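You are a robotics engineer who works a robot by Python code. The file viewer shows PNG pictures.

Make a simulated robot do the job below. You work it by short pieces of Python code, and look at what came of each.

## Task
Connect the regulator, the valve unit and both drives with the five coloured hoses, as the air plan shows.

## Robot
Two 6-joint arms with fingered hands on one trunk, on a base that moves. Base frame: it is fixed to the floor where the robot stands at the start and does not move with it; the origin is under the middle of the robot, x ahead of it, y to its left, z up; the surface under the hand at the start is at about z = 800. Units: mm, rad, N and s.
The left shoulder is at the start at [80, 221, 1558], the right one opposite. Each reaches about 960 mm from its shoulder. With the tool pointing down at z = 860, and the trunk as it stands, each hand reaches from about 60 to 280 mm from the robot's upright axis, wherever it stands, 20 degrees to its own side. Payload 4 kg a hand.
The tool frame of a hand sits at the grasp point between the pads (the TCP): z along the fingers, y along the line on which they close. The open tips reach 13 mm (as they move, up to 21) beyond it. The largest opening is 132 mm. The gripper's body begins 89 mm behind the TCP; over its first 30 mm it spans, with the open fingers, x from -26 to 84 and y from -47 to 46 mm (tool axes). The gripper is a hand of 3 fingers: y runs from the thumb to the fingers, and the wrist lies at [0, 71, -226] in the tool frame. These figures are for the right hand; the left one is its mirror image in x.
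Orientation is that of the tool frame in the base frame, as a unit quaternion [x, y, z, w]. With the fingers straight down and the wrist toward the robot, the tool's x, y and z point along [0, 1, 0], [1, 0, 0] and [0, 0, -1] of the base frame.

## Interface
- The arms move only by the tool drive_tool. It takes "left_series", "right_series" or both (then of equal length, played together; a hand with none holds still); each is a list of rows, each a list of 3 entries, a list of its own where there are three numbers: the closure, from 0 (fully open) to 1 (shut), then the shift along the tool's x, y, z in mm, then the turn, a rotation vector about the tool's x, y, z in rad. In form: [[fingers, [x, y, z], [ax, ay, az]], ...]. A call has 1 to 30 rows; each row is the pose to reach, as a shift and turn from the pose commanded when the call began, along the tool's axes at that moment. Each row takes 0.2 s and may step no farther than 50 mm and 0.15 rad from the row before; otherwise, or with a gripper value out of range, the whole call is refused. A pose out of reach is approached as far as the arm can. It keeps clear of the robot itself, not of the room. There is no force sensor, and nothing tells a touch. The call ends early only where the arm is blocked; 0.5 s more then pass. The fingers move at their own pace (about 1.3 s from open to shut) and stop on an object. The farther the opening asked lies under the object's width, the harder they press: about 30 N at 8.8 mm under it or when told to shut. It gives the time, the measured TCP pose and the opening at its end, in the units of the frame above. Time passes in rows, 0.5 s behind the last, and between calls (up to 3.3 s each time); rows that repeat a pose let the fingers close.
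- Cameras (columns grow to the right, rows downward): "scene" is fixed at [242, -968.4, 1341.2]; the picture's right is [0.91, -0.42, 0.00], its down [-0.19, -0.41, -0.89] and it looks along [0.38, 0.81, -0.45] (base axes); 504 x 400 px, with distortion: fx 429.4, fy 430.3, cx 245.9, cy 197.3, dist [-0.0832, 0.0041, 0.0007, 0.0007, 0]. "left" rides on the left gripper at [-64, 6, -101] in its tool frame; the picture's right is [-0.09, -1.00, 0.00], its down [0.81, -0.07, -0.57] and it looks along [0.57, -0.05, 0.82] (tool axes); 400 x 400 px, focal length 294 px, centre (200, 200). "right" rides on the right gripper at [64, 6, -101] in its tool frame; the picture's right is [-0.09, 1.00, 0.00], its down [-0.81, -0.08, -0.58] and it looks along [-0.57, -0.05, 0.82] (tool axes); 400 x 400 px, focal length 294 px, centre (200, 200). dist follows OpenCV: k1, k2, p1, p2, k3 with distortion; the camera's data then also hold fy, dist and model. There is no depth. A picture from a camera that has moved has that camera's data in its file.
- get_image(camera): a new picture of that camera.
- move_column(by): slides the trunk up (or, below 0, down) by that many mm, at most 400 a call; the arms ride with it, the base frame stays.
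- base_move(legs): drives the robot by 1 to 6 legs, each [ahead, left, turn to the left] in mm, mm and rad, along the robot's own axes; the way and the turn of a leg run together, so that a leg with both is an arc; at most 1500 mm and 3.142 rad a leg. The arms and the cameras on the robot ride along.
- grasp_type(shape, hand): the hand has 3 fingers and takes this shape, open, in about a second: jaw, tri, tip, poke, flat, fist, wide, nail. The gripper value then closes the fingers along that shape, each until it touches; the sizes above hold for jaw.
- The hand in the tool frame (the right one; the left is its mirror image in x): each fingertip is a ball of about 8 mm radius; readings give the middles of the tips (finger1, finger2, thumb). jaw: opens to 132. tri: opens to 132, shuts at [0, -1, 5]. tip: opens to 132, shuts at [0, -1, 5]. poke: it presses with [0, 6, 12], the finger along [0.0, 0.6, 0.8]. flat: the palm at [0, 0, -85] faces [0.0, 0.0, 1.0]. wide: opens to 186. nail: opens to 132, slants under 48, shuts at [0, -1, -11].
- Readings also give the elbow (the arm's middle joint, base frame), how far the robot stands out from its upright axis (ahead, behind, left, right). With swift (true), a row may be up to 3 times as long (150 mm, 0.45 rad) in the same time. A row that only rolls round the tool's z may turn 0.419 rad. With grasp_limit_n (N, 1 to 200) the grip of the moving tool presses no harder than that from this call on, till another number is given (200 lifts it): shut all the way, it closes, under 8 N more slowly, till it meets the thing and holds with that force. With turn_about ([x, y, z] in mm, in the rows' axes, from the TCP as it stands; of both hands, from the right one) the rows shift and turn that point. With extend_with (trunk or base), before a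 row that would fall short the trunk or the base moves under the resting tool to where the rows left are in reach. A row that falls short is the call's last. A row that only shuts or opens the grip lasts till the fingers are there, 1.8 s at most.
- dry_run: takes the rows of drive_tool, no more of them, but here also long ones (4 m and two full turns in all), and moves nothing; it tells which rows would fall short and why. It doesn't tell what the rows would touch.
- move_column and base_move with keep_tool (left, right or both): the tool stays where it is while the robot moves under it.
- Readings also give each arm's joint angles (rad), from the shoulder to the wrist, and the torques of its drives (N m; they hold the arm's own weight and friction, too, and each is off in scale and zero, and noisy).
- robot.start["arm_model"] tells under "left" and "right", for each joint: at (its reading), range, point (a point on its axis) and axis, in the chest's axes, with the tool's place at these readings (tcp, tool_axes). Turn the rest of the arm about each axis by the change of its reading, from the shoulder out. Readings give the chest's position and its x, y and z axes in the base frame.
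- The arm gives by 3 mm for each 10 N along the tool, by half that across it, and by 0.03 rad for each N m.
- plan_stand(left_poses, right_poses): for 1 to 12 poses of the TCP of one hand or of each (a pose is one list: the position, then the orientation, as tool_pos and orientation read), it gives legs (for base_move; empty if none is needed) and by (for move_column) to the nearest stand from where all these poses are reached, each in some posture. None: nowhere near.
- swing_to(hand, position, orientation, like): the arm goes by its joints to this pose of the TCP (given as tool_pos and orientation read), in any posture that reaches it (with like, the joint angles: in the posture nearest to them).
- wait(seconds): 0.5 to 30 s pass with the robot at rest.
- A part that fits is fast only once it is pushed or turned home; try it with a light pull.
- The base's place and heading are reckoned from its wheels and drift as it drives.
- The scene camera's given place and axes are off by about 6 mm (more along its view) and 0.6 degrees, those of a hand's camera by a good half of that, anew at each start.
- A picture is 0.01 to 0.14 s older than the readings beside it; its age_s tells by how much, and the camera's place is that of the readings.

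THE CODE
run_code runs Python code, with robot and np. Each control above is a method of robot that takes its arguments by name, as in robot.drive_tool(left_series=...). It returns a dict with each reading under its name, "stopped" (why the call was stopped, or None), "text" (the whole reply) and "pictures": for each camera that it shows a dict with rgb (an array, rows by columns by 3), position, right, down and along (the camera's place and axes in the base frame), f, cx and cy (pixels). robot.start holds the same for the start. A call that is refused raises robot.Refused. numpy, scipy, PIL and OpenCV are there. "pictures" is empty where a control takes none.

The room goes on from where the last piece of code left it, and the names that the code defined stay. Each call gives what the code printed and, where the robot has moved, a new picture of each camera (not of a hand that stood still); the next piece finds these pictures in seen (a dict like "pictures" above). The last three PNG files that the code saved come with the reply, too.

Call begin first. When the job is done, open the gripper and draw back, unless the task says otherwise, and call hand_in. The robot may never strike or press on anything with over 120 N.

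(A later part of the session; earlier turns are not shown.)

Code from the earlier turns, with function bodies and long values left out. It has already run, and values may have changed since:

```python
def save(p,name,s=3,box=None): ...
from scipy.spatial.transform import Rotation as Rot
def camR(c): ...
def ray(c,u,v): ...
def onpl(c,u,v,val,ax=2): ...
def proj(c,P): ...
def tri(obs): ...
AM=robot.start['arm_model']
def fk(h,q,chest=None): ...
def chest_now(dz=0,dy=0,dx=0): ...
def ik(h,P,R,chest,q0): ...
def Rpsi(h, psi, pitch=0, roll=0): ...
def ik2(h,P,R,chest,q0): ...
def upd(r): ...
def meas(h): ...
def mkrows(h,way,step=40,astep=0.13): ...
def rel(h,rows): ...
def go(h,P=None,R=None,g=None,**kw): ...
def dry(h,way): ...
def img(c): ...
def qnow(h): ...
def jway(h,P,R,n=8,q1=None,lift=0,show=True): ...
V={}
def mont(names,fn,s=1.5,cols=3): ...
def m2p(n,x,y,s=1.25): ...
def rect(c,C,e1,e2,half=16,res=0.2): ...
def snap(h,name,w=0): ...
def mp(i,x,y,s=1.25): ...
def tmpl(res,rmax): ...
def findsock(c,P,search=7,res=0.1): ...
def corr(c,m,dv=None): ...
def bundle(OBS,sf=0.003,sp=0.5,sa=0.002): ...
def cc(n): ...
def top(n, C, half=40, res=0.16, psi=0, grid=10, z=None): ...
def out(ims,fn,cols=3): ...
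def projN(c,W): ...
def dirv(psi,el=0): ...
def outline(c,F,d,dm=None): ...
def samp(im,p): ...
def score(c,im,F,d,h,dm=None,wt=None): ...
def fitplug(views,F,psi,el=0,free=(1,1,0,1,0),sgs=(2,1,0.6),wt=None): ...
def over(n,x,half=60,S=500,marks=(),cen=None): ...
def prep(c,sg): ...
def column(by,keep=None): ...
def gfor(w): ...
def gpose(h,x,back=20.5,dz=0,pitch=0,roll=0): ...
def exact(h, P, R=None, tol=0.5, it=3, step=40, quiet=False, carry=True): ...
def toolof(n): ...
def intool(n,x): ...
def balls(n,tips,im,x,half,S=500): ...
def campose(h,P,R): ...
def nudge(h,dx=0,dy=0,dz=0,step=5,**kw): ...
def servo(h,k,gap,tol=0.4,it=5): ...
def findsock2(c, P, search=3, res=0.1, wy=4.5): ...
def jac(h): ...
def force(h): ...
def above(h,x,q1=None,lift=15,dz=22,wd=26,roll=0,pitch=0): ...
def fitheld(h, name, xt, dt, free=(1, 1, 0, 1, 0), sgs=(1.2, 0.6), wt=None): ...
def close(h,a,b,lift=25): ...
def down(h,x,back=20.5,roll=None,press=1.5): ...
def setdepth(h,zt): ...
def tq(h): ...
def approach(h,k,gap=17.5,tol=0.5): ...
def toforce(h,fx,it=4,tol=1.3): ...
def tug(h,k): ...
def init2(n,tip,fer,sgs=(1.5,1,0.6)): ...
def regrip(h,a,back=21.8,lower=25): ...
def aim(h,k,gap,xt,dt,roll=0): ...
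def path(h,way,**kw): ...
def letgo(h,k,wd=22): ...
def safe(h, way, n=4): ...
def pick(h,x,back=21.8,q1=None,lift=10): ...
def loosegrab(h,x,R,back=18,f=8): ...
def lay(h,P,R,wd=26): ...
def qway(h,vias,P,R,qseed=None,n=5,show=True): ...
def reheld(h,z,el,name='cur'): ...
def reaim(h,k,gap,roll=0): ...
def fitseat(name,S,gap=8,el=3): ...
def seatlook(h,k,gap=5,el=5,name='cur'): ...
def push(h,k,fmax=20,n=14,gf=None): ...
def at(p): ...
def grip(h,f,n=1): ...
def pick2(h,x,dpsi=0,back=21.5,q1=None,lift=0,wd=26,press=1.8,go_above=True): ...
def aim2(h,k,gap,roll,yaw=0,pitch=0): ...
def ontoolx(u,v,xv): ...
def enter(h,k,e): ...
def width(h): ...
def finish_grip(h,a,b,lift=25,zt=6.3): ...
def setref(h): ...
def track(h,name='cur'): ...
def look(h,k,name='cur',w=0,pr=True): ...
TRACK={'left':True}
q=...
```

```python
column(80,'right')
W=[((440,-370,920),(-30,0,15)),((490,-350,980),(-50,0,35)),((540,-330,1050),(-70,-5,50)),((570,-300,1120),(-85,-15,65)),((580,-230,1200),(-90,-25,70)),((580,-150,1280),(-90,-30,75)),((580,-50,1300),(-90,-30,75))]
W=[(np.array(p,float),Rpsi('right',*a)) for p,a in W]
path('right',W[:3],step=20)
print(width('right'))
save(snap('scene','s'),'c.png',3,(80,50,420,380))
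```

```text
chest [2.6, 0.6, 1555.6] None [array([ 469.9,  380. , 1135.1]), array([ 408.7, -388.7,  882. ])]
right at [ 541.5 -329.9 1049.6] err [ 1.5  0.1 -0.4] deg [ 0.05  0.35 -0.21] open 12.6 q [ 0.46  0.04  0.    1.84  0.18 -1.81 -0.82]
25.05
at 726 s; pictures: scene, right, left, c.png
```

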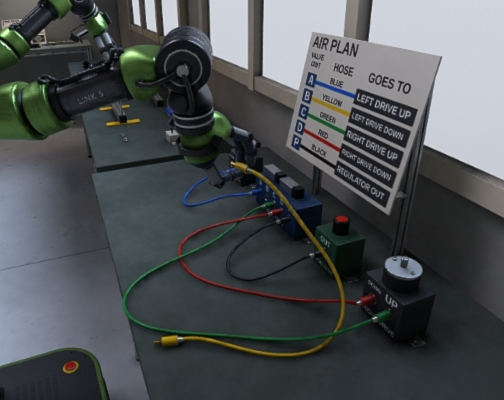

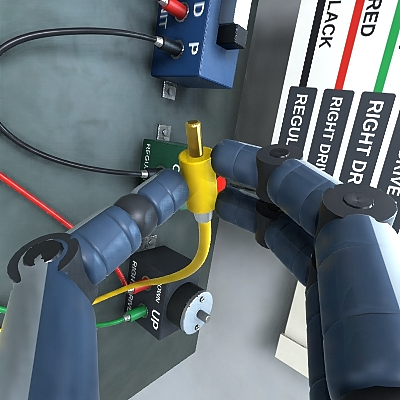

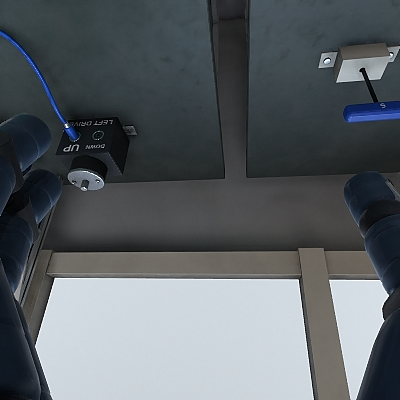

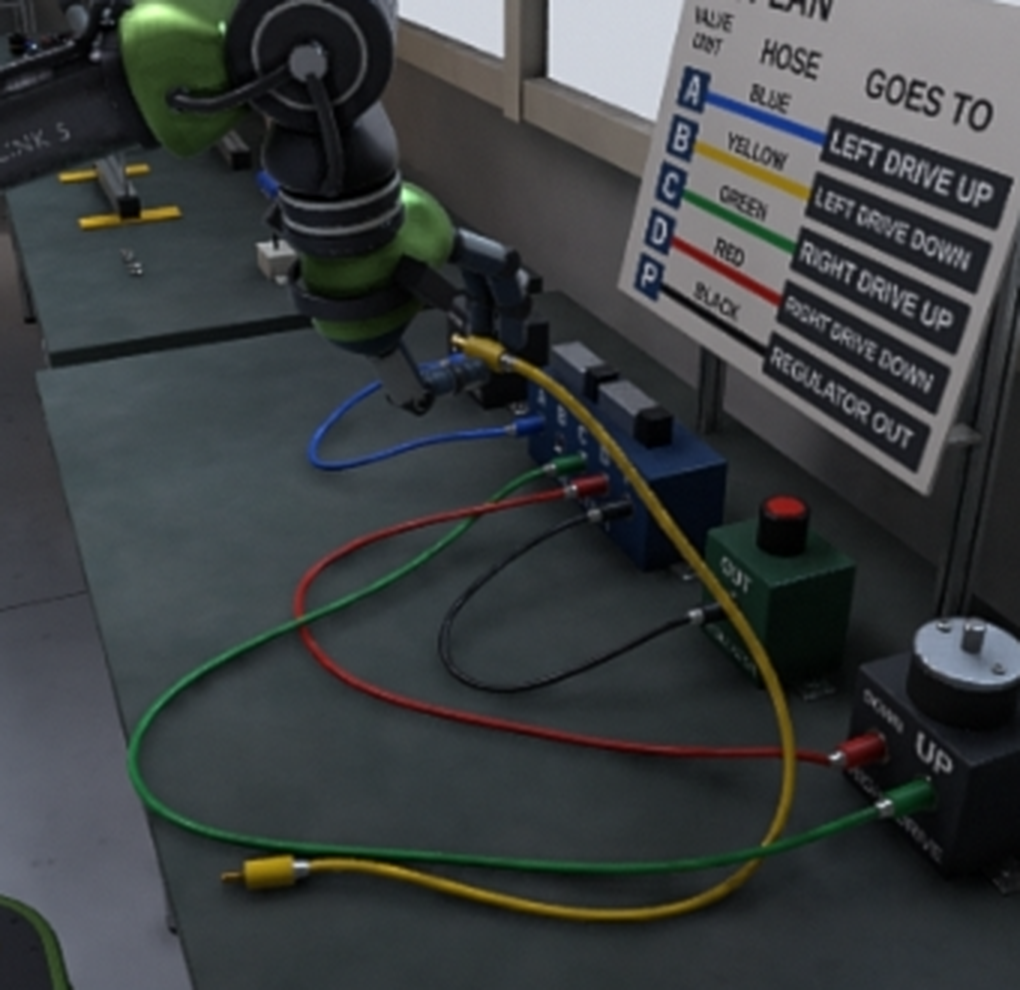

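```python
path('right',W[3:4],step=15)
print(width('right'))
save(snap('scene','s'),'b.png',3,(80,50,420,380))
path('right',W[4:5],step=15)
print(width('right'))
save(snap('scene','s'),'c.png',3,(80,50,420,380))
```

```text
right at [ 570.6 -298.7 1119.1] err [ 0.6  1.3 -0.9] deg [ 0.15  0.32 -0.21] open 12.6 q [ 0.43 -0.02  0.    1.99  0.38 -1.69 -0.63]
25.05
right at [ 583.8 -229.2 1197.8] err [ 3.8  0.8 -2.2] deg [-0.05  0.34  0.19] open 12.1 q [ 0.3   0.01  0.    2.14  0.46 -1.77 -0.5 ]
25.05
at 731 s; pictures: scene, right, b.png, c.png
```

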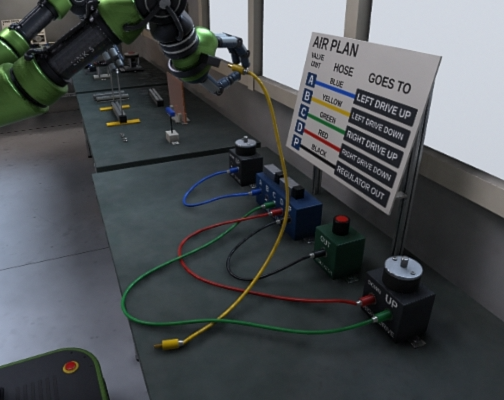

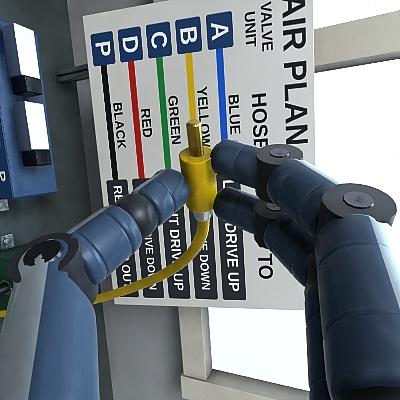

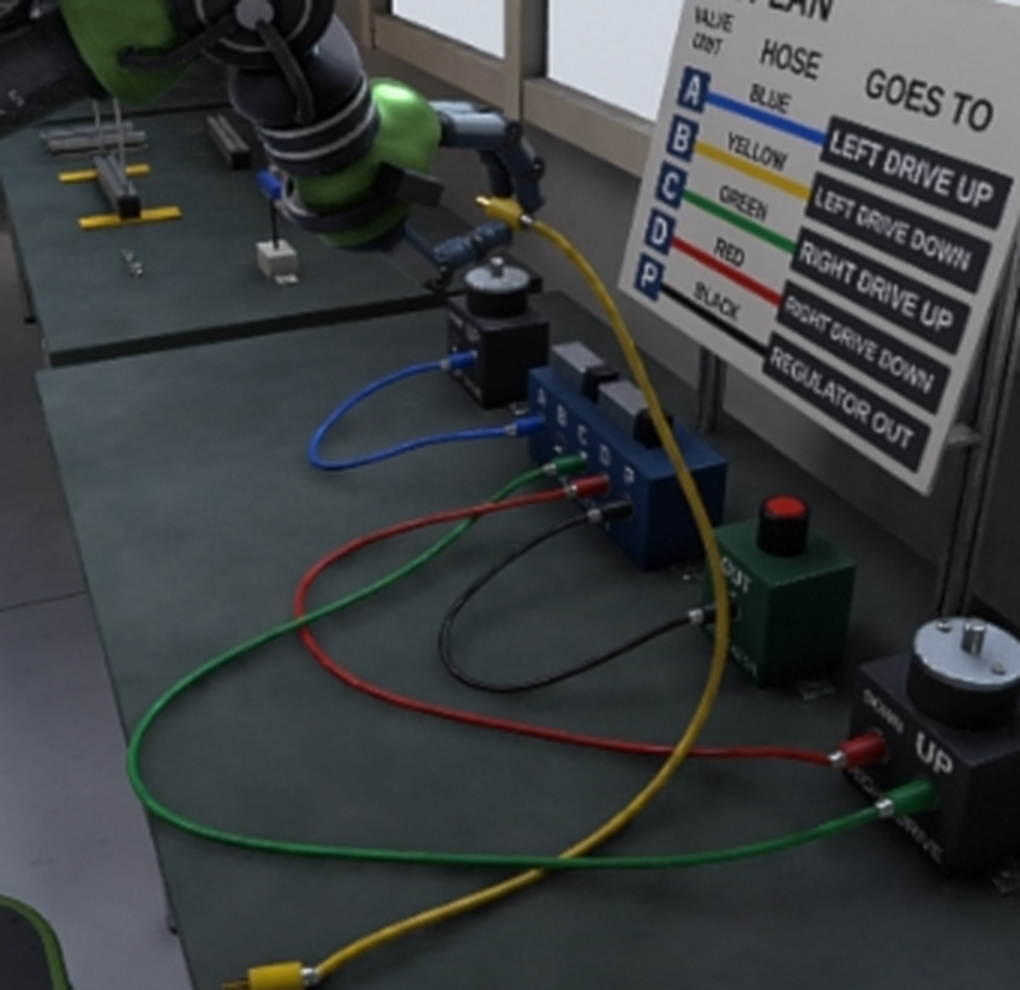

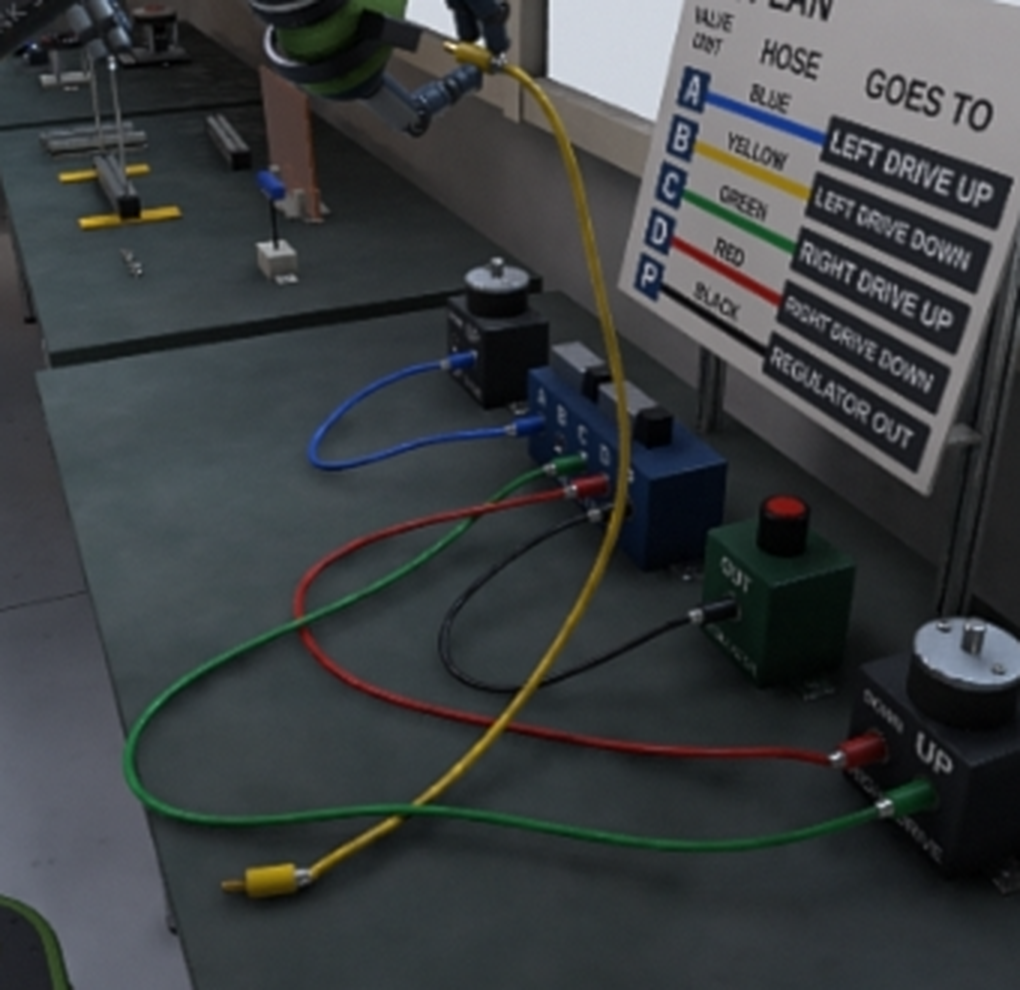

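```python
path('right',[(np.array([580,-190,1245.]),Rpsi('right',-90,-28,72))],step=12)
print(width('right'))
save(snap('scene','s'),'b.png',3,(80,50,420,380))
path('right',W[5:6],step=12)
print(width('right'))
save(snap('scene','s'),'c.png',3,(80,50,420,380))
```

```text
right at [ 582.2 -190.6 1242.8] err [ 2.2 -0.6 -2.2] deg [-0.2   0.12 -0.43] open 0.1 q [ 0.22  0.04  0.    2.22  0.48 -1.82 -0.41]
6.35
right at [ 582.6 -148.8 1282.9] err [2.6 1.2 2.9] deg [-0.21  0.23  0.02] open 0.1 q [ 0.12  0.07  0.    2.29  0.47 -1.84 -0.34]
6.35
at 738 s; pictures: scene, right, b.png, c.png
```

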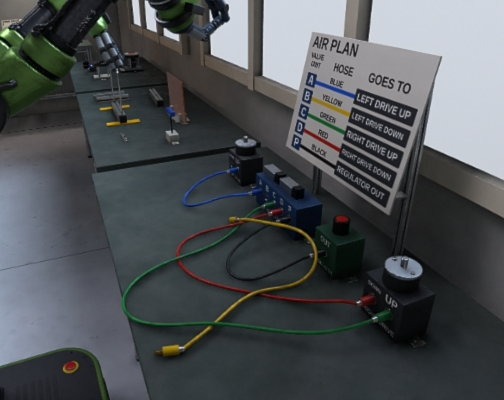

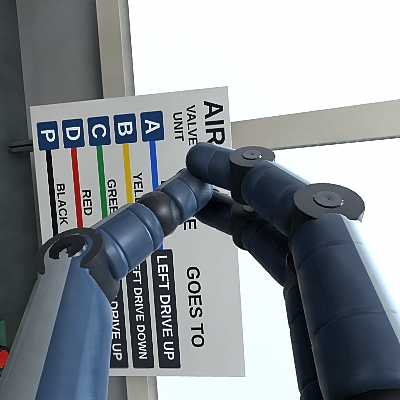

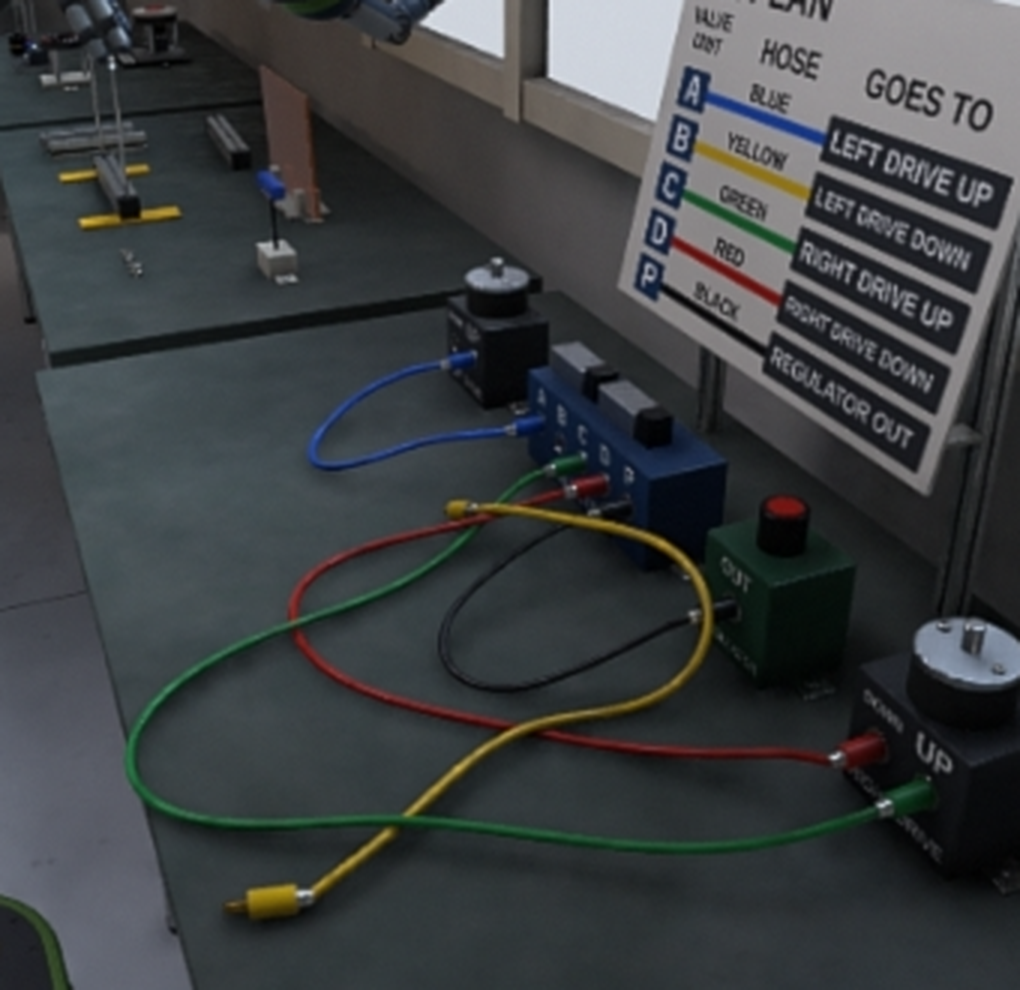

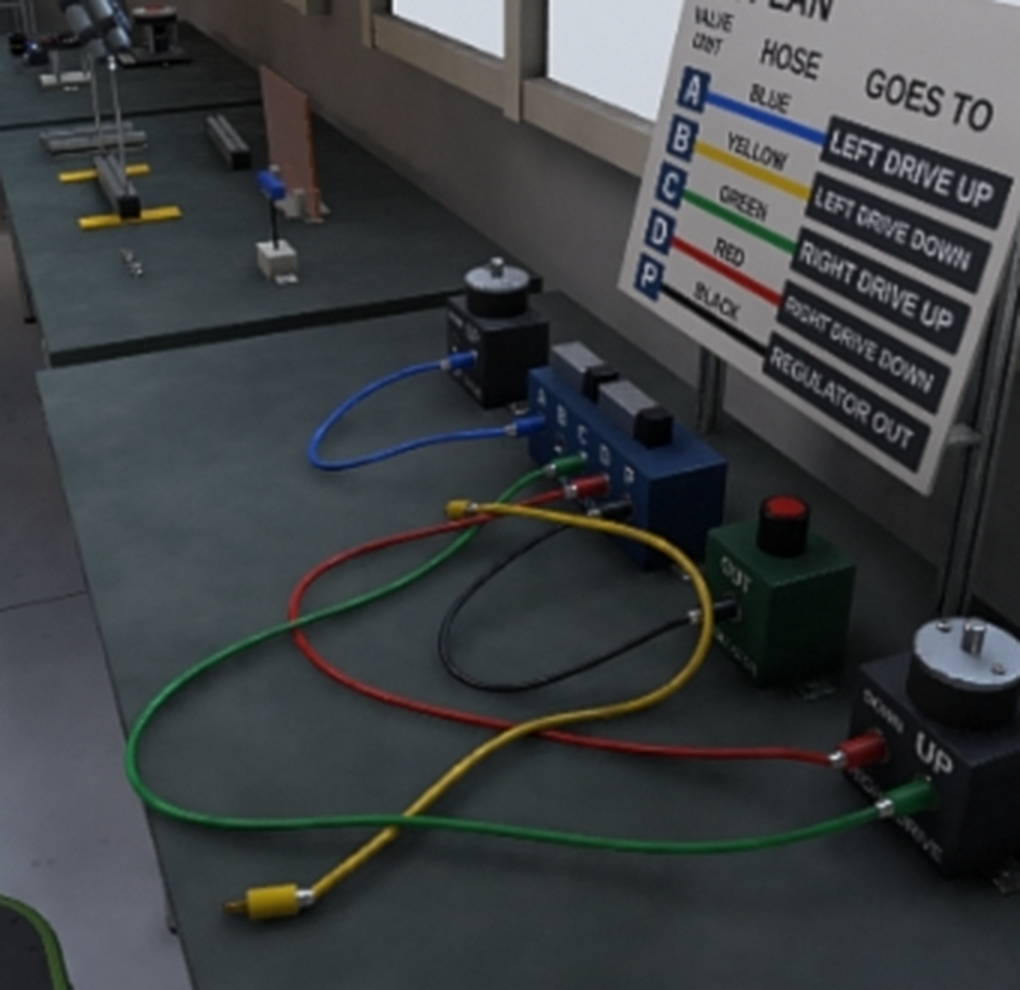

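```python
go('right',g=gfor(60))
Pv=np.array([560,-190,985.]);Rv=Rpsi('right',-10,10,0)
print(ik2('right',Pv,Rv,chest_now(0),qnow('right')))
path('right',[(np.array([570,-230,1150.]),Rpsi('right',-60,0,50)),(np.array([560,-210,1050.]),Rpsi('right',-25,8,15)),(Pv,Rv)])
save(snap('right','r'),'b.png',2.5)
save(snap('scene','s'),'c.png',6,(190,170,350,300))
```

```text
right at [ 582.7 -149.2 1282.9] err [2.7 0.8 2.9] deg [-0.12  0.19  0.19] open 59.5 q [ 0.13  0.07  0.    2.29  0.47 -1.84 -0.34]
(array([-0.23,  0.24,  0.  ,  1.46, -0.72, -1.8 , -1.23]), np.float64(1.2622952645124297e-12))
STOP right None err [ 12.7 -40.  161.2] [ 0.83 -0.38 -0.73]
t: 740.3
left_tool_pos: [469.7, 380.9, 1135.1]
left_orientation: [0.968, -0.129, 0.215, 0.029]
left_opening: 117.5
left_shape: jaw
left_fingertips: [[-12.6, 67.1, 4.2], [11.9, 66.1, 5.1], [0.3, -67.6, 4.9]]
left_joint angles: [0.394, -0.112, 0.0, 2.279, -0.318, -1.422, -2.143]
left_joint torques: [-0.22, 5.9, -1.8, 6.6, -0.26, 0.78, -0.11]
left_elbow: [75.2, 218.7, 1181.7]
right_tool_pos: [572.7, -230.0, 1146.2]
right_orientation: [0.452, 0.785, 0.367, 0.213]
right_opening: 59.7
right_shape: jaw
right_fingertips: [[12.3, 37.7, 5.2], [-12.2, 37.7, 4.1], [0.0, -38.9, 4.0]]
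right_joint angles: [0
Traceback (most recent call last):
  File "code127", line 4, in <module>
    path('right',[(np.array([570,-230,1150.]),Rpsi('right',-60,0,50)),(np.array([560,-210,1050.]),Rpsi('right',-25,8,15)),(Pv,Rv)])
    ~~~~^^^^^^^^^^^^^^^^^^^^^^^^^^^^^^^^^^^^^^^^^^^^^^^^^^^^^^^^^^^^^^^^^^^^^^^^^^^^^^^^^^^^^^^^^^^^^^^^^^^^^^^^^^^^^^^^^^^^^^^^^^^
  File "code52", line 4, in path
    if not _path(h,way,**kw): raise RuntimeError('move fell short')
                              ^^^^^^^^^^^^^^^^^^^^^^^^^^^^^^^^^^^^^
RuntimeError: move fell short
at 740 s; pictures: scene, right
```

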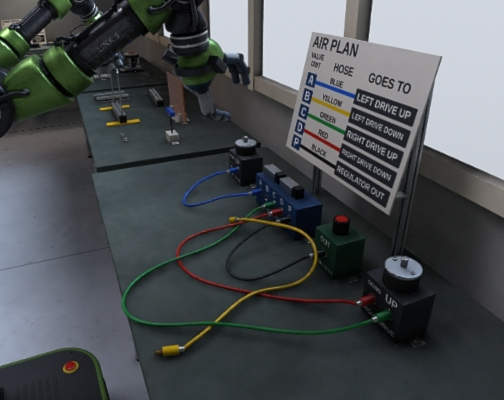

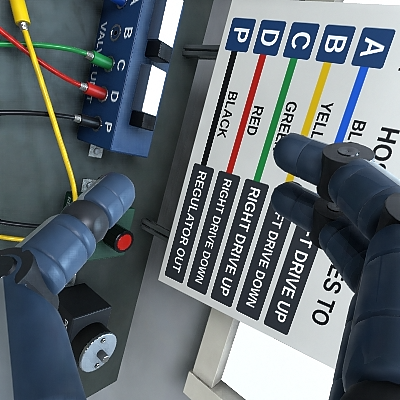

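```python
print(qnow('right'))
way=jway('right',Pv,Rv)
path('right',way)
save(snap('right','r'),'b.png',2.5)
save(snap('scene','s'),'c.png',6,(190,170,350,300))
```

```text
[ 0.19  0.11  0.    2.04  0.13 -2.01 -0.65]
q target [-0.23  0.24  0.    1.46 -0.72 -1.8  -1.23] e 0.0
[[ 577.29  579.54  579.65  577.9   574.66  570.31  565.27  560.  ]
 [-223.71 -217.4  -211.34 -205.77 -200.83 -196.59 -193.03 -190.  ]
 [1120.16 1095.05 1071.28 1049.24 1029.28 1011.73  996.9   985.  ]]
right at [ 560.5 -191.1  985.5] err [ 0.5 -1.1  0.5] deg [-0.07 -0.25 -0.03] open 59.7 q [-0.23  0.22  0.    1.49 -0.72 -1.8  -1.24]
at 744 s; pictures: scene, right, b.png, c.png
```

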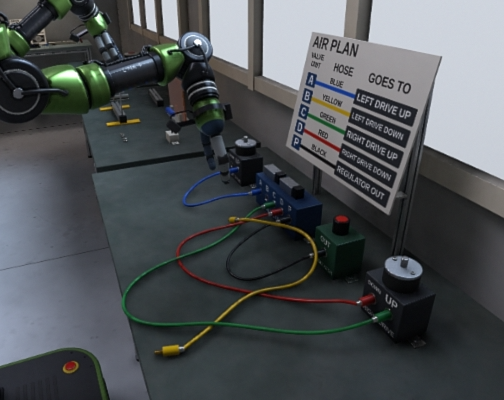

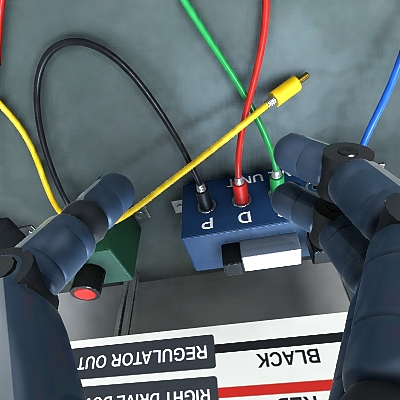

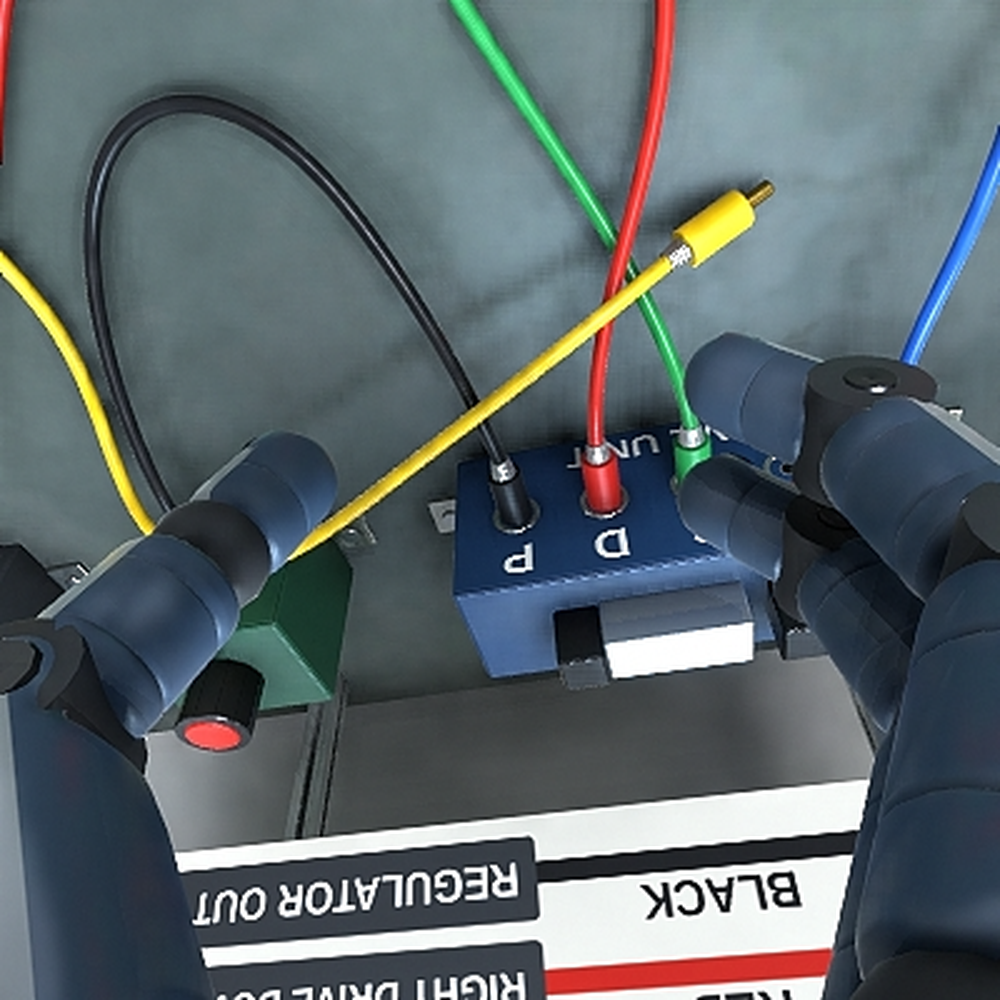

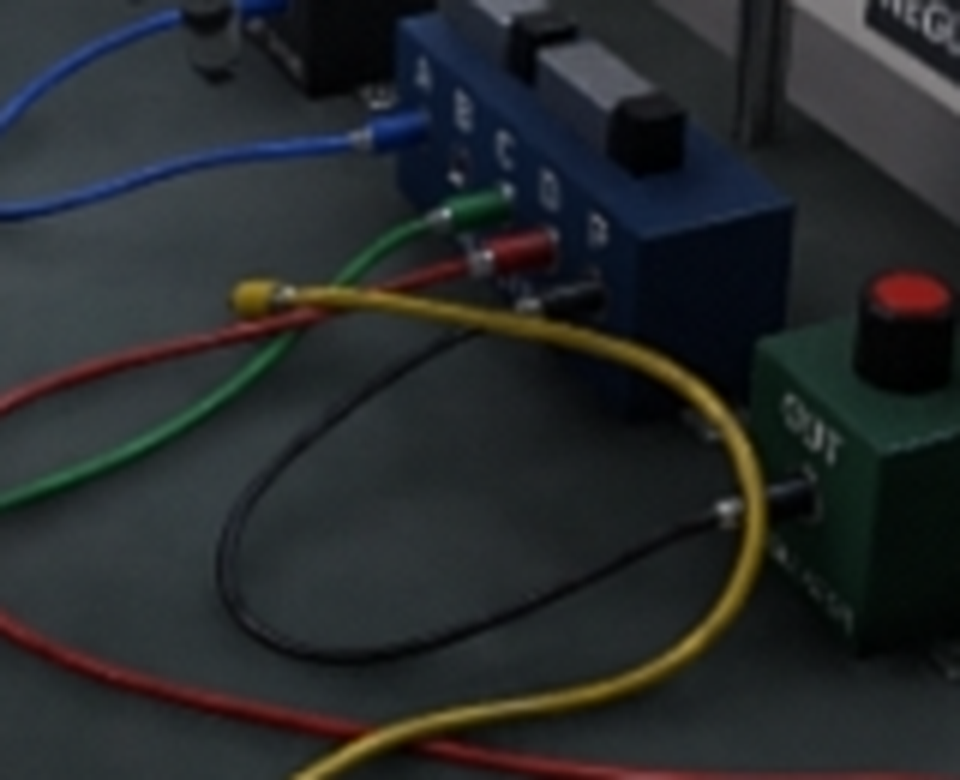

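```python
V['r1']=V['r']
w=jway('right',np.array([600,-120,935.]),Rpsi('right',-25,10,0))
path('right',w); save(snap('right','r2',0.5),'a.png',2)
w=jway('right',np.array([545,-150,915.]),Rpsi('right',0,20,10))
path('right',w); save(snap('right','r3',0.5),'b.png',2)
```

```text
q target [-0.34  0.51  0.    0.91 -0.6  -1.8  -0.76] e 0.0
[[ 568.2   575.5   581.88  587.35  591.9   595.53  598.23  600.  ]
 [-180.38 -170.94 -161.71 -152.73 -144.04 -135.66 -127.64 -120.  ]
 [ 976.59  968.76  961.54  954.93  948.95  943.63  938.97  935.  ]]
right at [ 599.5 -118.   934.9] err [-0.5  2.  -0.1] deg [ 0.08 -0.13 -0.05] open 59.7 q [-0.34  0.48  0.    0.95 -0.6  -1.82 -0.76]
q target [-0.26  0.07  0.    1.47 -0.6  -1.42 -1.1 ] e 0.0
[[ 595.5   590.26  584.31  577.67  570.39  562.49  554.01  545.  ]
 [-123.66 -127.37 -131.12 -134.9  -138.69 -142.48 -146.26 -150.  ]
 [ 927.16  920.84  916.06  912.8   911.07  910.87  912.18  915.  ]]
right at [ 544.5 -149.8  917. ] err [-0.5  0.2  2. ] deg [ 0.05 -0.21 -0.23] open 59.7 q [-0.26  0.05  0.    1.49 -0.6  -1.43 -1.1 ]
at 749 s; pictures: scene, right, a.png, b.png
```

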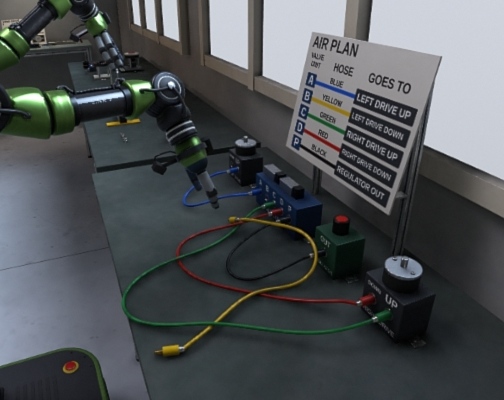

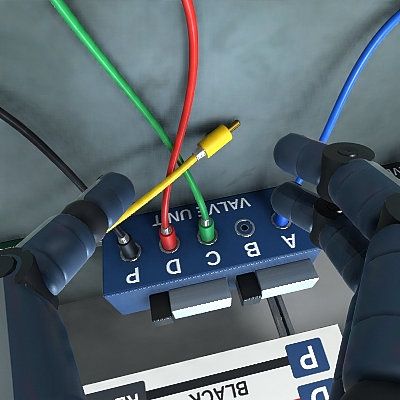

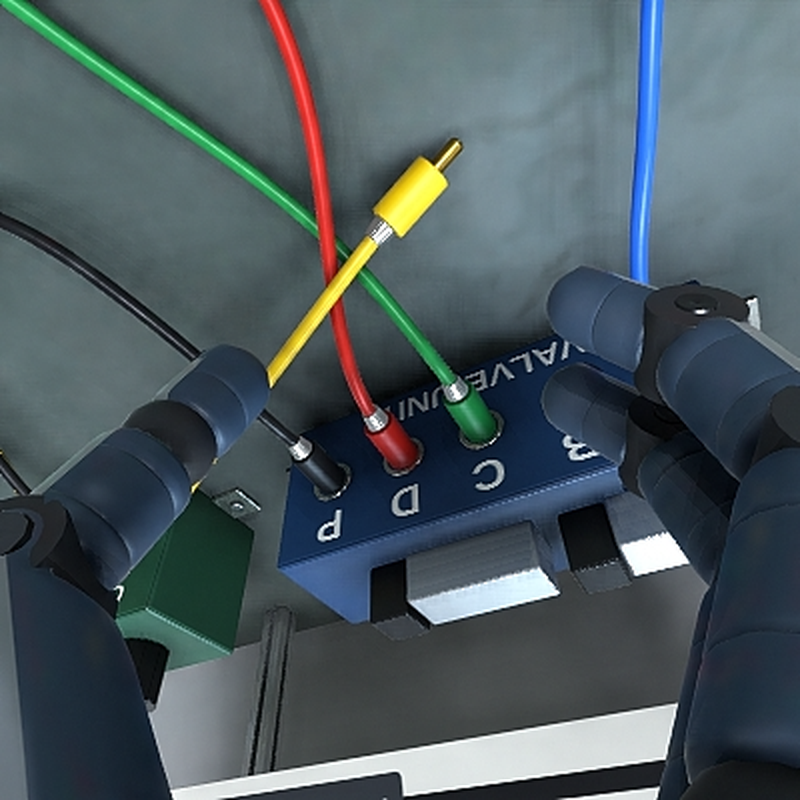

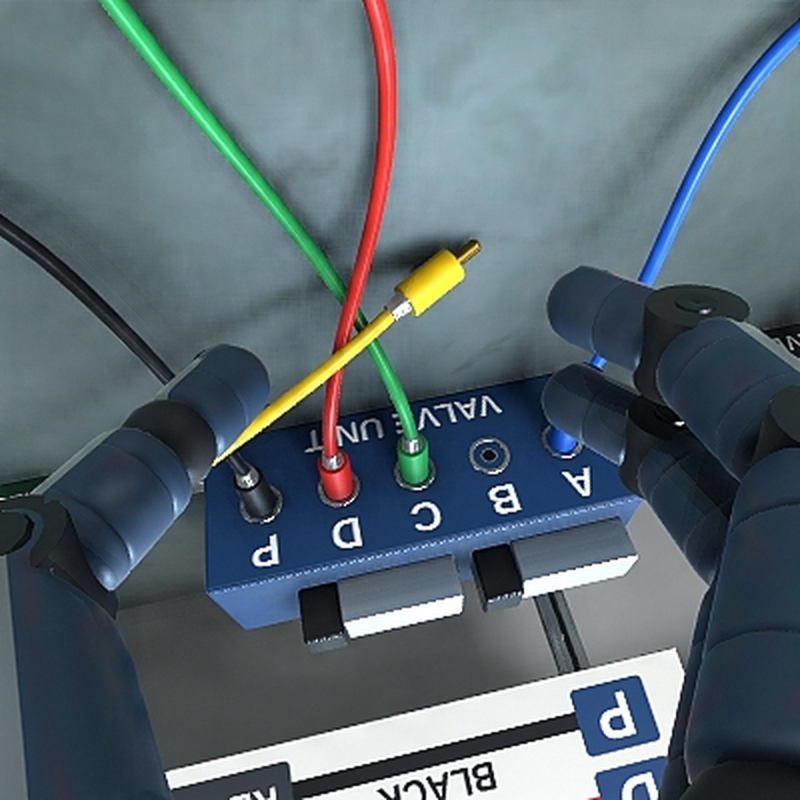

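```python
def tri3(obs):
    A=np.zeros((3,3));b=np.zeros(3)
    for n,(u,v) in obs:
        c=cc(n);p0=onpl(c,u,v,800.);p1=onpl(c,u,v,900.);d=(p1-p0)/np.linalg.norm(p1-p0)
        M=np.eye(3)-np.outer(d,d);A+=M;b+=M@p0
    return np.linalg.solve(A,b)
T=tri3([('r1',(770/2.5,186/2.5)),('r2',(458/2,143/2)),('r3',(476/2,246/2))])
Fe=tri3([('r1',(679/2.5,254/2.5)),('r2',(379/2,232/2)),('r3',(399/2,308/2))])
d=(T-Fe);print(T,Fe,np.linalg.norm(d));d/=np.linalg.norm(d)
x=fitplug(['r1','r2','r3'],(T+Fe)/2+8*d,np.degrees(np.arctan2(d[1],d[0])),np.degrees(np.arcsin(d[2])),free=(1,1,1,1,1),sgs=(1.5,1,0.6));print(x)
y1=x
out([over(n,x,50,400) for n in ('r1','r2','r3')],'a.png',3)
X=tri3([('r1',(610/2.5,310/2.5)),('r2',(333/2,297/2)),('r3',(342/2,358/2))]);print('yellow over red',X)
X=tri3([('r1',(620/2.5,250/2.5)),('r2',(326/2,235/2)),('r3',(351/2,308/2))]);print('green under red',X)
```

```text
[ 613.62 -100.03  805.68] [ 619.9  -137.64  825.1 ] 42.79314231352107
[ 615.88 -112.34  810.58   99.24  -27.55]
yellow over red [ 629.67 -164.97  835.26]
green under red [ 612.07 -156.68  825.32]
at 749 s; pictures: a.png
```

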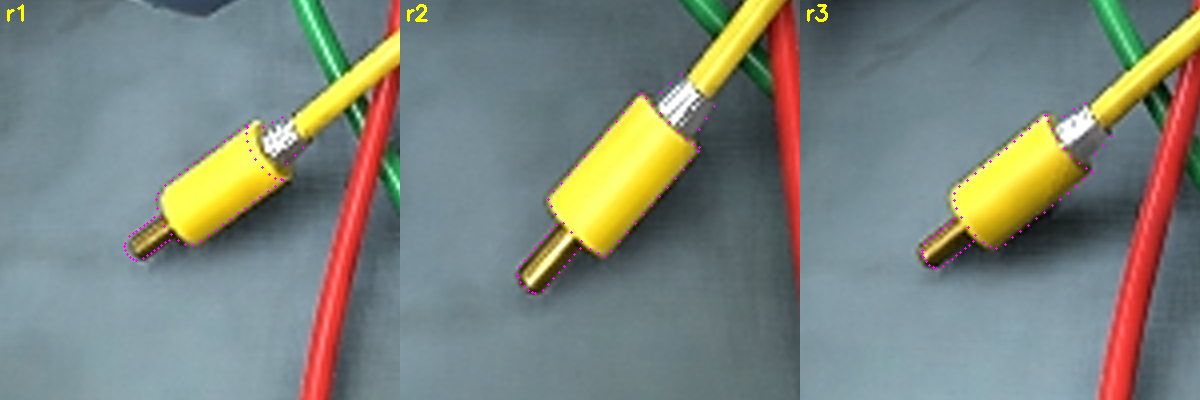

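```python
d=dirv(*y1[3:])
for roll in (0,-10,-20,10):
  for pit in (-27.5,):
    Rg=Rpsi('left',99.2,pit,roll);Pg=y1[:3]-d*21.8-Rg[:,2]*3.5
    for dz in (0,-60,60):
        r=ik2('left',Pg,Rg,chest_now(dz),np.array([-0.3,0.6,0,0.9,0.3,-1.7,0.5]))
        print(roll,dz,r[0],round(r[1],1),'x.d %.3f'%(Rg[:,0]@d),'wrist',Pg+Rg@[0,71,-226])
```

```text
0 0 [-0.42  0.72  0.    0.25  0.69 -1.22  0.14] 82.8 x.d 1.000 wrist [ 672.13  -15.46 1024.24]
0 -60 [-0.4   0.79  0.    0.25  0.69 -1.36  0.17] 53.4 x.d 1.000 wrist [ 672.13  -15.46 1024.24]
0 60 [-0.44  0.65  0.    0.25  0.69 -1.09  0.12] 116.4 x.d 1.000 wrist [ 672.13  -15.46 1024.24]
-10 0 [-0.44  0.71  0.    0.25  0.63 -1.12  0.11] 64.4 x.d 0.997 wrist [ 636.17  -21.28 1033.47]
-10 -60 [-0.43  0.78  0.    0.25  0.63 -1.26  0.13] 33.3 x.d 0.997 wrist [ 636.17  -21.28 1033.47]
-10 60 [-0.46  0.64  0.    0.25  0.64 -1.    0.09] 99.9 x.d 0.997 wrist [ 636.17  -21.28 1033.47]
-20 0 [-0.47  0.69  0.    0.25  0.58 -1.01  0.08] 47.6 x.d 0.987 wrist [ 599.17  -27.27 1036.24]
-20 -60 [-0.45  0.77  0.    0.25  0.57 -1.16  0.11] 14.3 x.d 0.987 wrist [ 599.17  -27.27 1036.24]
-20 60 [-0.49  0.63  0.    0.25  0.59 -0.89  0.06] 85.6 x.d 0.987 wrist [ 599.17  -27.27 1036.24]
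10 0 [-0.4   0.73  0.    0.25  0.75 -1.3   0.18] 102.4 x.d 0.997 wrist [ 705.96   -9.98 1008.81]
10 -60 [-0.38  0.79  0.    0.25  0.75 -1.43  0.22] 74.1 x.d 0.997 wrist [ 705.96   -9.98 1008.81]
10 60 [-0.41  0.66  0.    0.25  0.75 -1.18  0.15] 134.5 x.d 0.997 wrist [ 705.96   -9.98 1008.81]
at 749 s; pictures: none, as the robot has not moved
```

```python
def Rax(h,x,roll=0,dp=0):
    R=Rpsi(h,x[3],x[4]+dp,0);d=dirv(*x[3:]);return Rot.from_rotvec(d*np.radians(roll)).as_matrix()@R
for roll in (0,-10,-20):
    Rg=Rax('left',y1,roll);Pg=y1[:3]-d*21.8-Rg[:,2]*3.5
    for dz in (-100,-150,-200,-250):
        r=ik2('left',Pg,Rg,chest_now(dz),np.array([-0.3,0.6,0,0.9,0.6,-1.7,0.1]))
        print(roll,dz,r[0],round(r[1],1),'wrist',Pg+Rg@[0,71,-226])
print(AM['left']['range'])
```

```text
0 -100 [-0.39  0.84  0.    0.25  0.69 -1.45  0.2 ] 35.9 wrist [ 672.01  -15.25 1024.15]
0 -150 [-0.39  0.9   0.    0.25  0.69 -1.57  0.23] 16.7 wrist [ 672.01  -15.25 1024.15]
0 -200 [-0.38  0.96  0.    0.26  0.69 -1.69  0.28] 0.0 wrist [ 672.01  -15.25 1024.15]
0 -250 [-0.38  0.82  0.    0.71  0.74 -1.91  0.48] 0.0 wrist [ 672.01  -15.25 1024.15]
-10 -100 [-0.41  0.83  0.    0.25  0.66 -1.35  0.21] 12.1 wrist [ 630.96  -17.79 1031.99]
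-10 -150 [-0.41  0.74  0.    0.57  0.65 -1.57  0.35] 0.0 wrist [ 630.96  -17.79 1031.99]
-10 -200 [-0.41  0.67  0.    0.85  0.66 -1.74  0.48] 0.0 wrist [ 630.96  -17.79 1031.99]
-10 -250 [-0.41  0.65  0.    1.02  0.69 -1.86  0.58] 0.0 wrist [ 630.96  -17.79 1031.99]
-20 -100 [-0.45  0.65  0.    0.59  0.61 -1.33  0.35] 0.0 wrist [ 589.54  -23.78 1033.41]
-20 -150 [-0.45  0.56  0.    0.9   0.59 -1.51  0.47] 0.0 wrist [ 589.54  -23.78 1033.41]
-20 -200 [-0.45  0.53  0.    1.09  0.59 -1.65  0.56] 0.0 wrist [ 589.54  -23.78 1033.41]
-20 -250 [-0.45  0.54  0.    1.23  0.6  -1.77  0.64] 0.0 wrist [ 589.54  -23.78 1033.41]
[[-1.8675, 1.8675], [-1.15192, 2.16421], [0.0, 0.0], [0.03491, 2.56563], [-2.86234, 2.86234], [-2.00713, 2.00713], [-3.00197, 3.00197]]
at 749 s; pictures: none, as the robot has not moved
```

```python
w=jway('right',np.array([430,-470,1140.]),Rpsi('right',0,5,0),lift=40)
if safe('right',w): path('right',w)
print(meas('left'),qnow('left'))
column(-170)
print(meas('left')[0],qnow('left'),meas('right')[0])
d=dirv(*y1[3:]);Rg=Rax('left',y1,-14);Pg=y1[:3]-d*21.8-Rg[:,2]*3.5
Pa=Pg-Rg[:,2]*45
qg=np.array([-0.43,0.62,0,0.9,0.63,-1.65,0.48])
print(ik2('left',Pg,Rg,chest_now(),qg),ik2('left',Pa,Rg,chest_now(),qg))
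w=jway('left',Pa,Rg,q1=qg,lift=40,n=10);print(safe('left',w))
print(np.array([x_[0]+x_[1]@[0,71,-226] for x_ in w]).T)
```

```text
q target [ 0.49  0.12  0.    2.1  -0.57 -1.74 -2.27] e 0.0
[[ 552.46  553.71  548.52  536.83  518.77  494.62  464.83  430.  ]
 [-190.55 -233.   -276.31 -319.42 -361.3  -400.96 -437.46 -470.  ]
 [ 958.66 1000.28 1037.68 1069.39 1094.76 1114.1  1128.56 1140.  ]]
right at [ 427.9 -468.  1139.8] err [-2.1  2.  -0.2] deg [ 0.   -0.27 -0.11] open 59.7 q [ 0.5   0.1   0.    2.13 -0.57 -1.75 -2.28]
(array([ 469.9,  378.3, 1135.7]), array([[ 0.87, -0.26,  0.41],
       [-0.24, -0.97, -0.11],
       [ 0.42,  0.  , -0.91]])) [ 0.39 -0.11  0.    2.28 -0.32 -1.42 -2.14]
chest [3.6, -0.2, 1386.8] None [array([469.5, 379.1, 967.4]), array([ 427.7, -469.2,  971.9])]
[469.5 379.1 967.4] [ 0.4  -0.11  0.    2.28 -0.32 -1.42 -2.15] [ 427.7 -469.2  971.9]
(array([-0.42,  0.63,  0.  ,  0.84,  0.63, -1.62,  0.45]), np.float64(4.1124593018845627e-13)) (array([-0.4 ,  0.53,  0.  ,  1.11,  0.64, -1.78,  0.55]), np.float64(2.370281036969073e-13))
q target [-0.4   0.53  0.    1.11  0.64 -1.78  0.55] e 0.0
[[ 521.8   565.91  602.36  631.4   652.7   665.28  667.77  658.81  637.51  603.91]
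 [ 325.91  272.05  219.2   167.94  118.14   69.39   21.45  -25.39  -70.27 -111.82]
 [ 967.51  971.41  975.21  975.5   969.81  957.    937.45  913.    886.7   862.39]]
True
[[ 397.44  434.91  470.23  502.62  531.37  555.83  575.41  589.61  598.03  600.38]
 [ 323.47  305.35  281.63  252.65  218.83  180.71  138.88   94.04   46.95   -1.59]
 [1169.13 1165.96 1161.66 1155.39 1146.62 1135.19 1121.3  1105.53 1088.74 1072.04]]
at 755 s; pictures: scene, right, left
```

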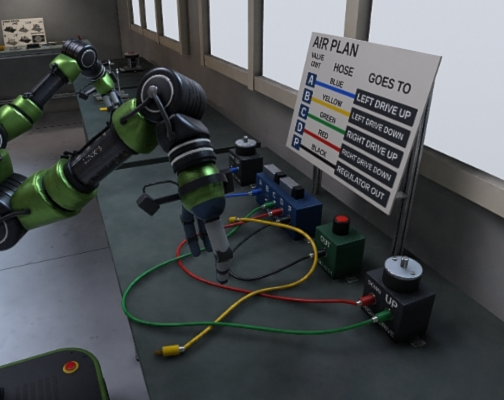

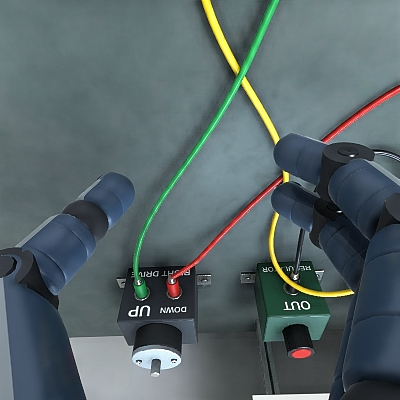

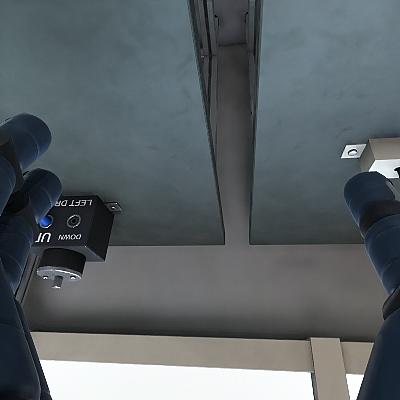

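```python
go('left',g=gfor(26),quiet=True)
path('left',w,step=30)
snap('left','l1',0.5)
x=fitplug(['l1','r2','r3'],y1[:3],y1[3],y1[4],free=(1,1,1,1,1),sgs=(1.5,1,0.6));print(x)
x2=fitplug(['l1'],y1[:3],y1[3],y1[4],free=(1,1,0,1,0),sgs=(1.5,1,0.6));print(x2)
out([over('l1',y1,70,500),over('l1',x2,70,500)],'a.png',2);save(V['l1'],'b.png',2)
```

```text
left at [ 605.1 -110.3  862.5] err [1.19 1.52 0.11] deg [ 0.2  -0.19  0.27] open 25.8 q [-0.4   0.52  0.    1.14  0.64 -1.78  0.56]
[ 613.76 -112.38  813.19   98.93  -27.46]
[ 613.88 -112.86  810.58   99.78  -27.55]
at 763 s; pictures: scene, left, a.png, b.png
```

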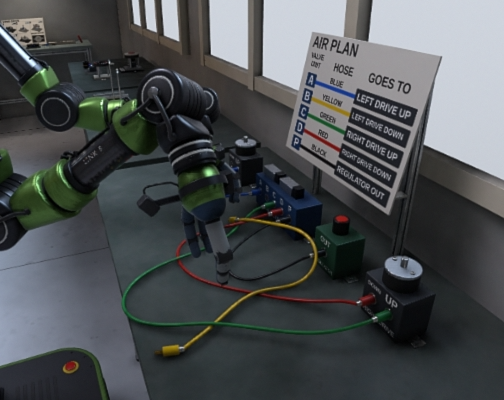

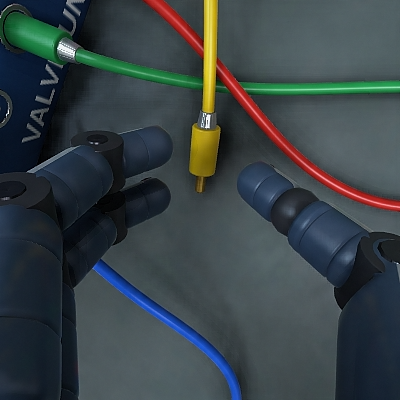

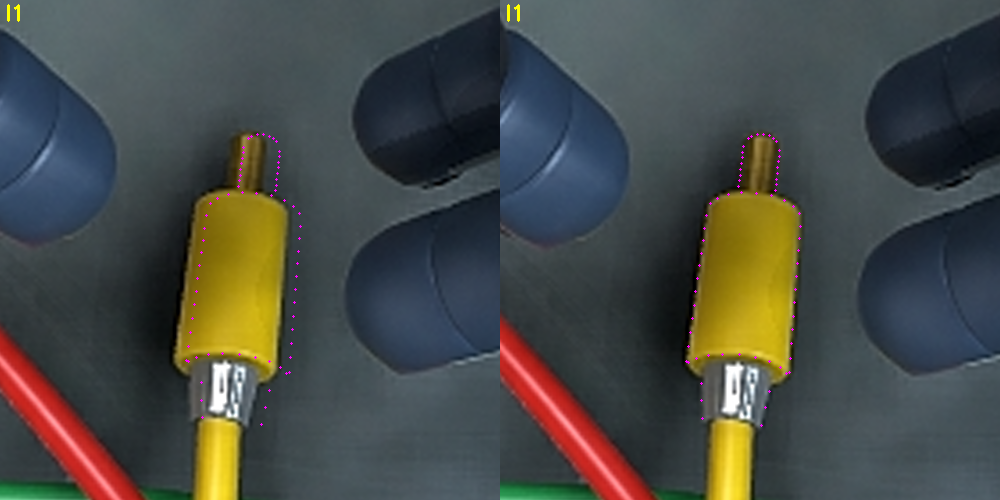

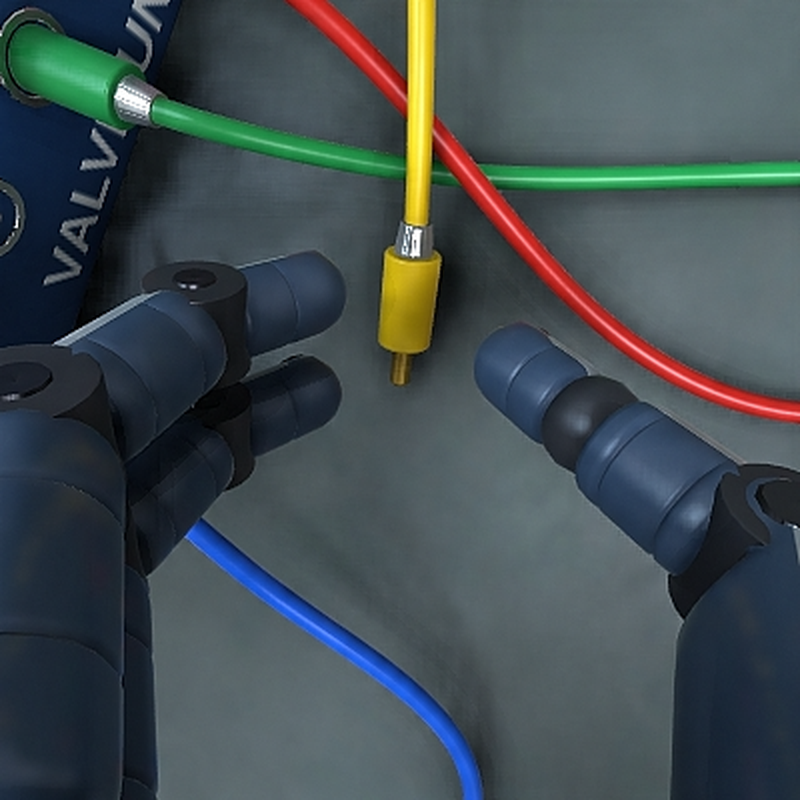

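```python
x=fitplug(['l1'],np.r_[x2[:2],809.7],x2[3],x2[4],free=(1,1,0,1,0),sgs=(1,0.6));print(x)
d=dirv(*x[3:]);Rg=Rax('left',x,-14);Pg=x[:3]-d*21.5-Rg[:,2]*3.7+Rg[:,1]*0.8
exact('left',Pg-Rg[:,2]*14,Rg,step=10,tol=0.9,it=2)
snap('left','l2',0.5)
xx=fitplug(['l1','l2'],x[:3],x[3],x[4],free=(1,1,1,1,1),sgs=(1.2,0.6));print('2 views',xx)
print(intool('l2',x))
a,b,x3=fitheld('left','l2',*intool('l2',x));print(x3)
a4,b4,x4=fitheld('left','l2',a,b,free=(1,1,1,1,1),sgs=(0.8,0.6));print(x4)
out([over('l2',x3,70,500),over('l2',x4,70,500)],'a.png',2);save(V['l2'],'b.png',2)
```

```text
[ 613.98 -112.79  809.7    99.85  -27.55]
left at [ 611.1 -123.1  833.8] err [-1.32  1.16 -1.24] deg [0.2  0.   0.12] cmdoff [-2.58  0.12 -0.21] open 25.8
2 views [ 613.82 -112.31  810.3   100.29  -25.43]
(array([19.27,  1.42, 16.81]), array([1., 0., 0.]))
in tool [20.19  1.51 16.81 -0.01  0.19]
[ 613.93 -111.96  809.3   100.06  -27.6 ]
in tool [20.53  1.52 16.85  0.21 -2.13]
[ 613.89 -111.67  809.11  100.44  -25.29]
at 766 s; pictures: scene, left, a.png, b.png
```

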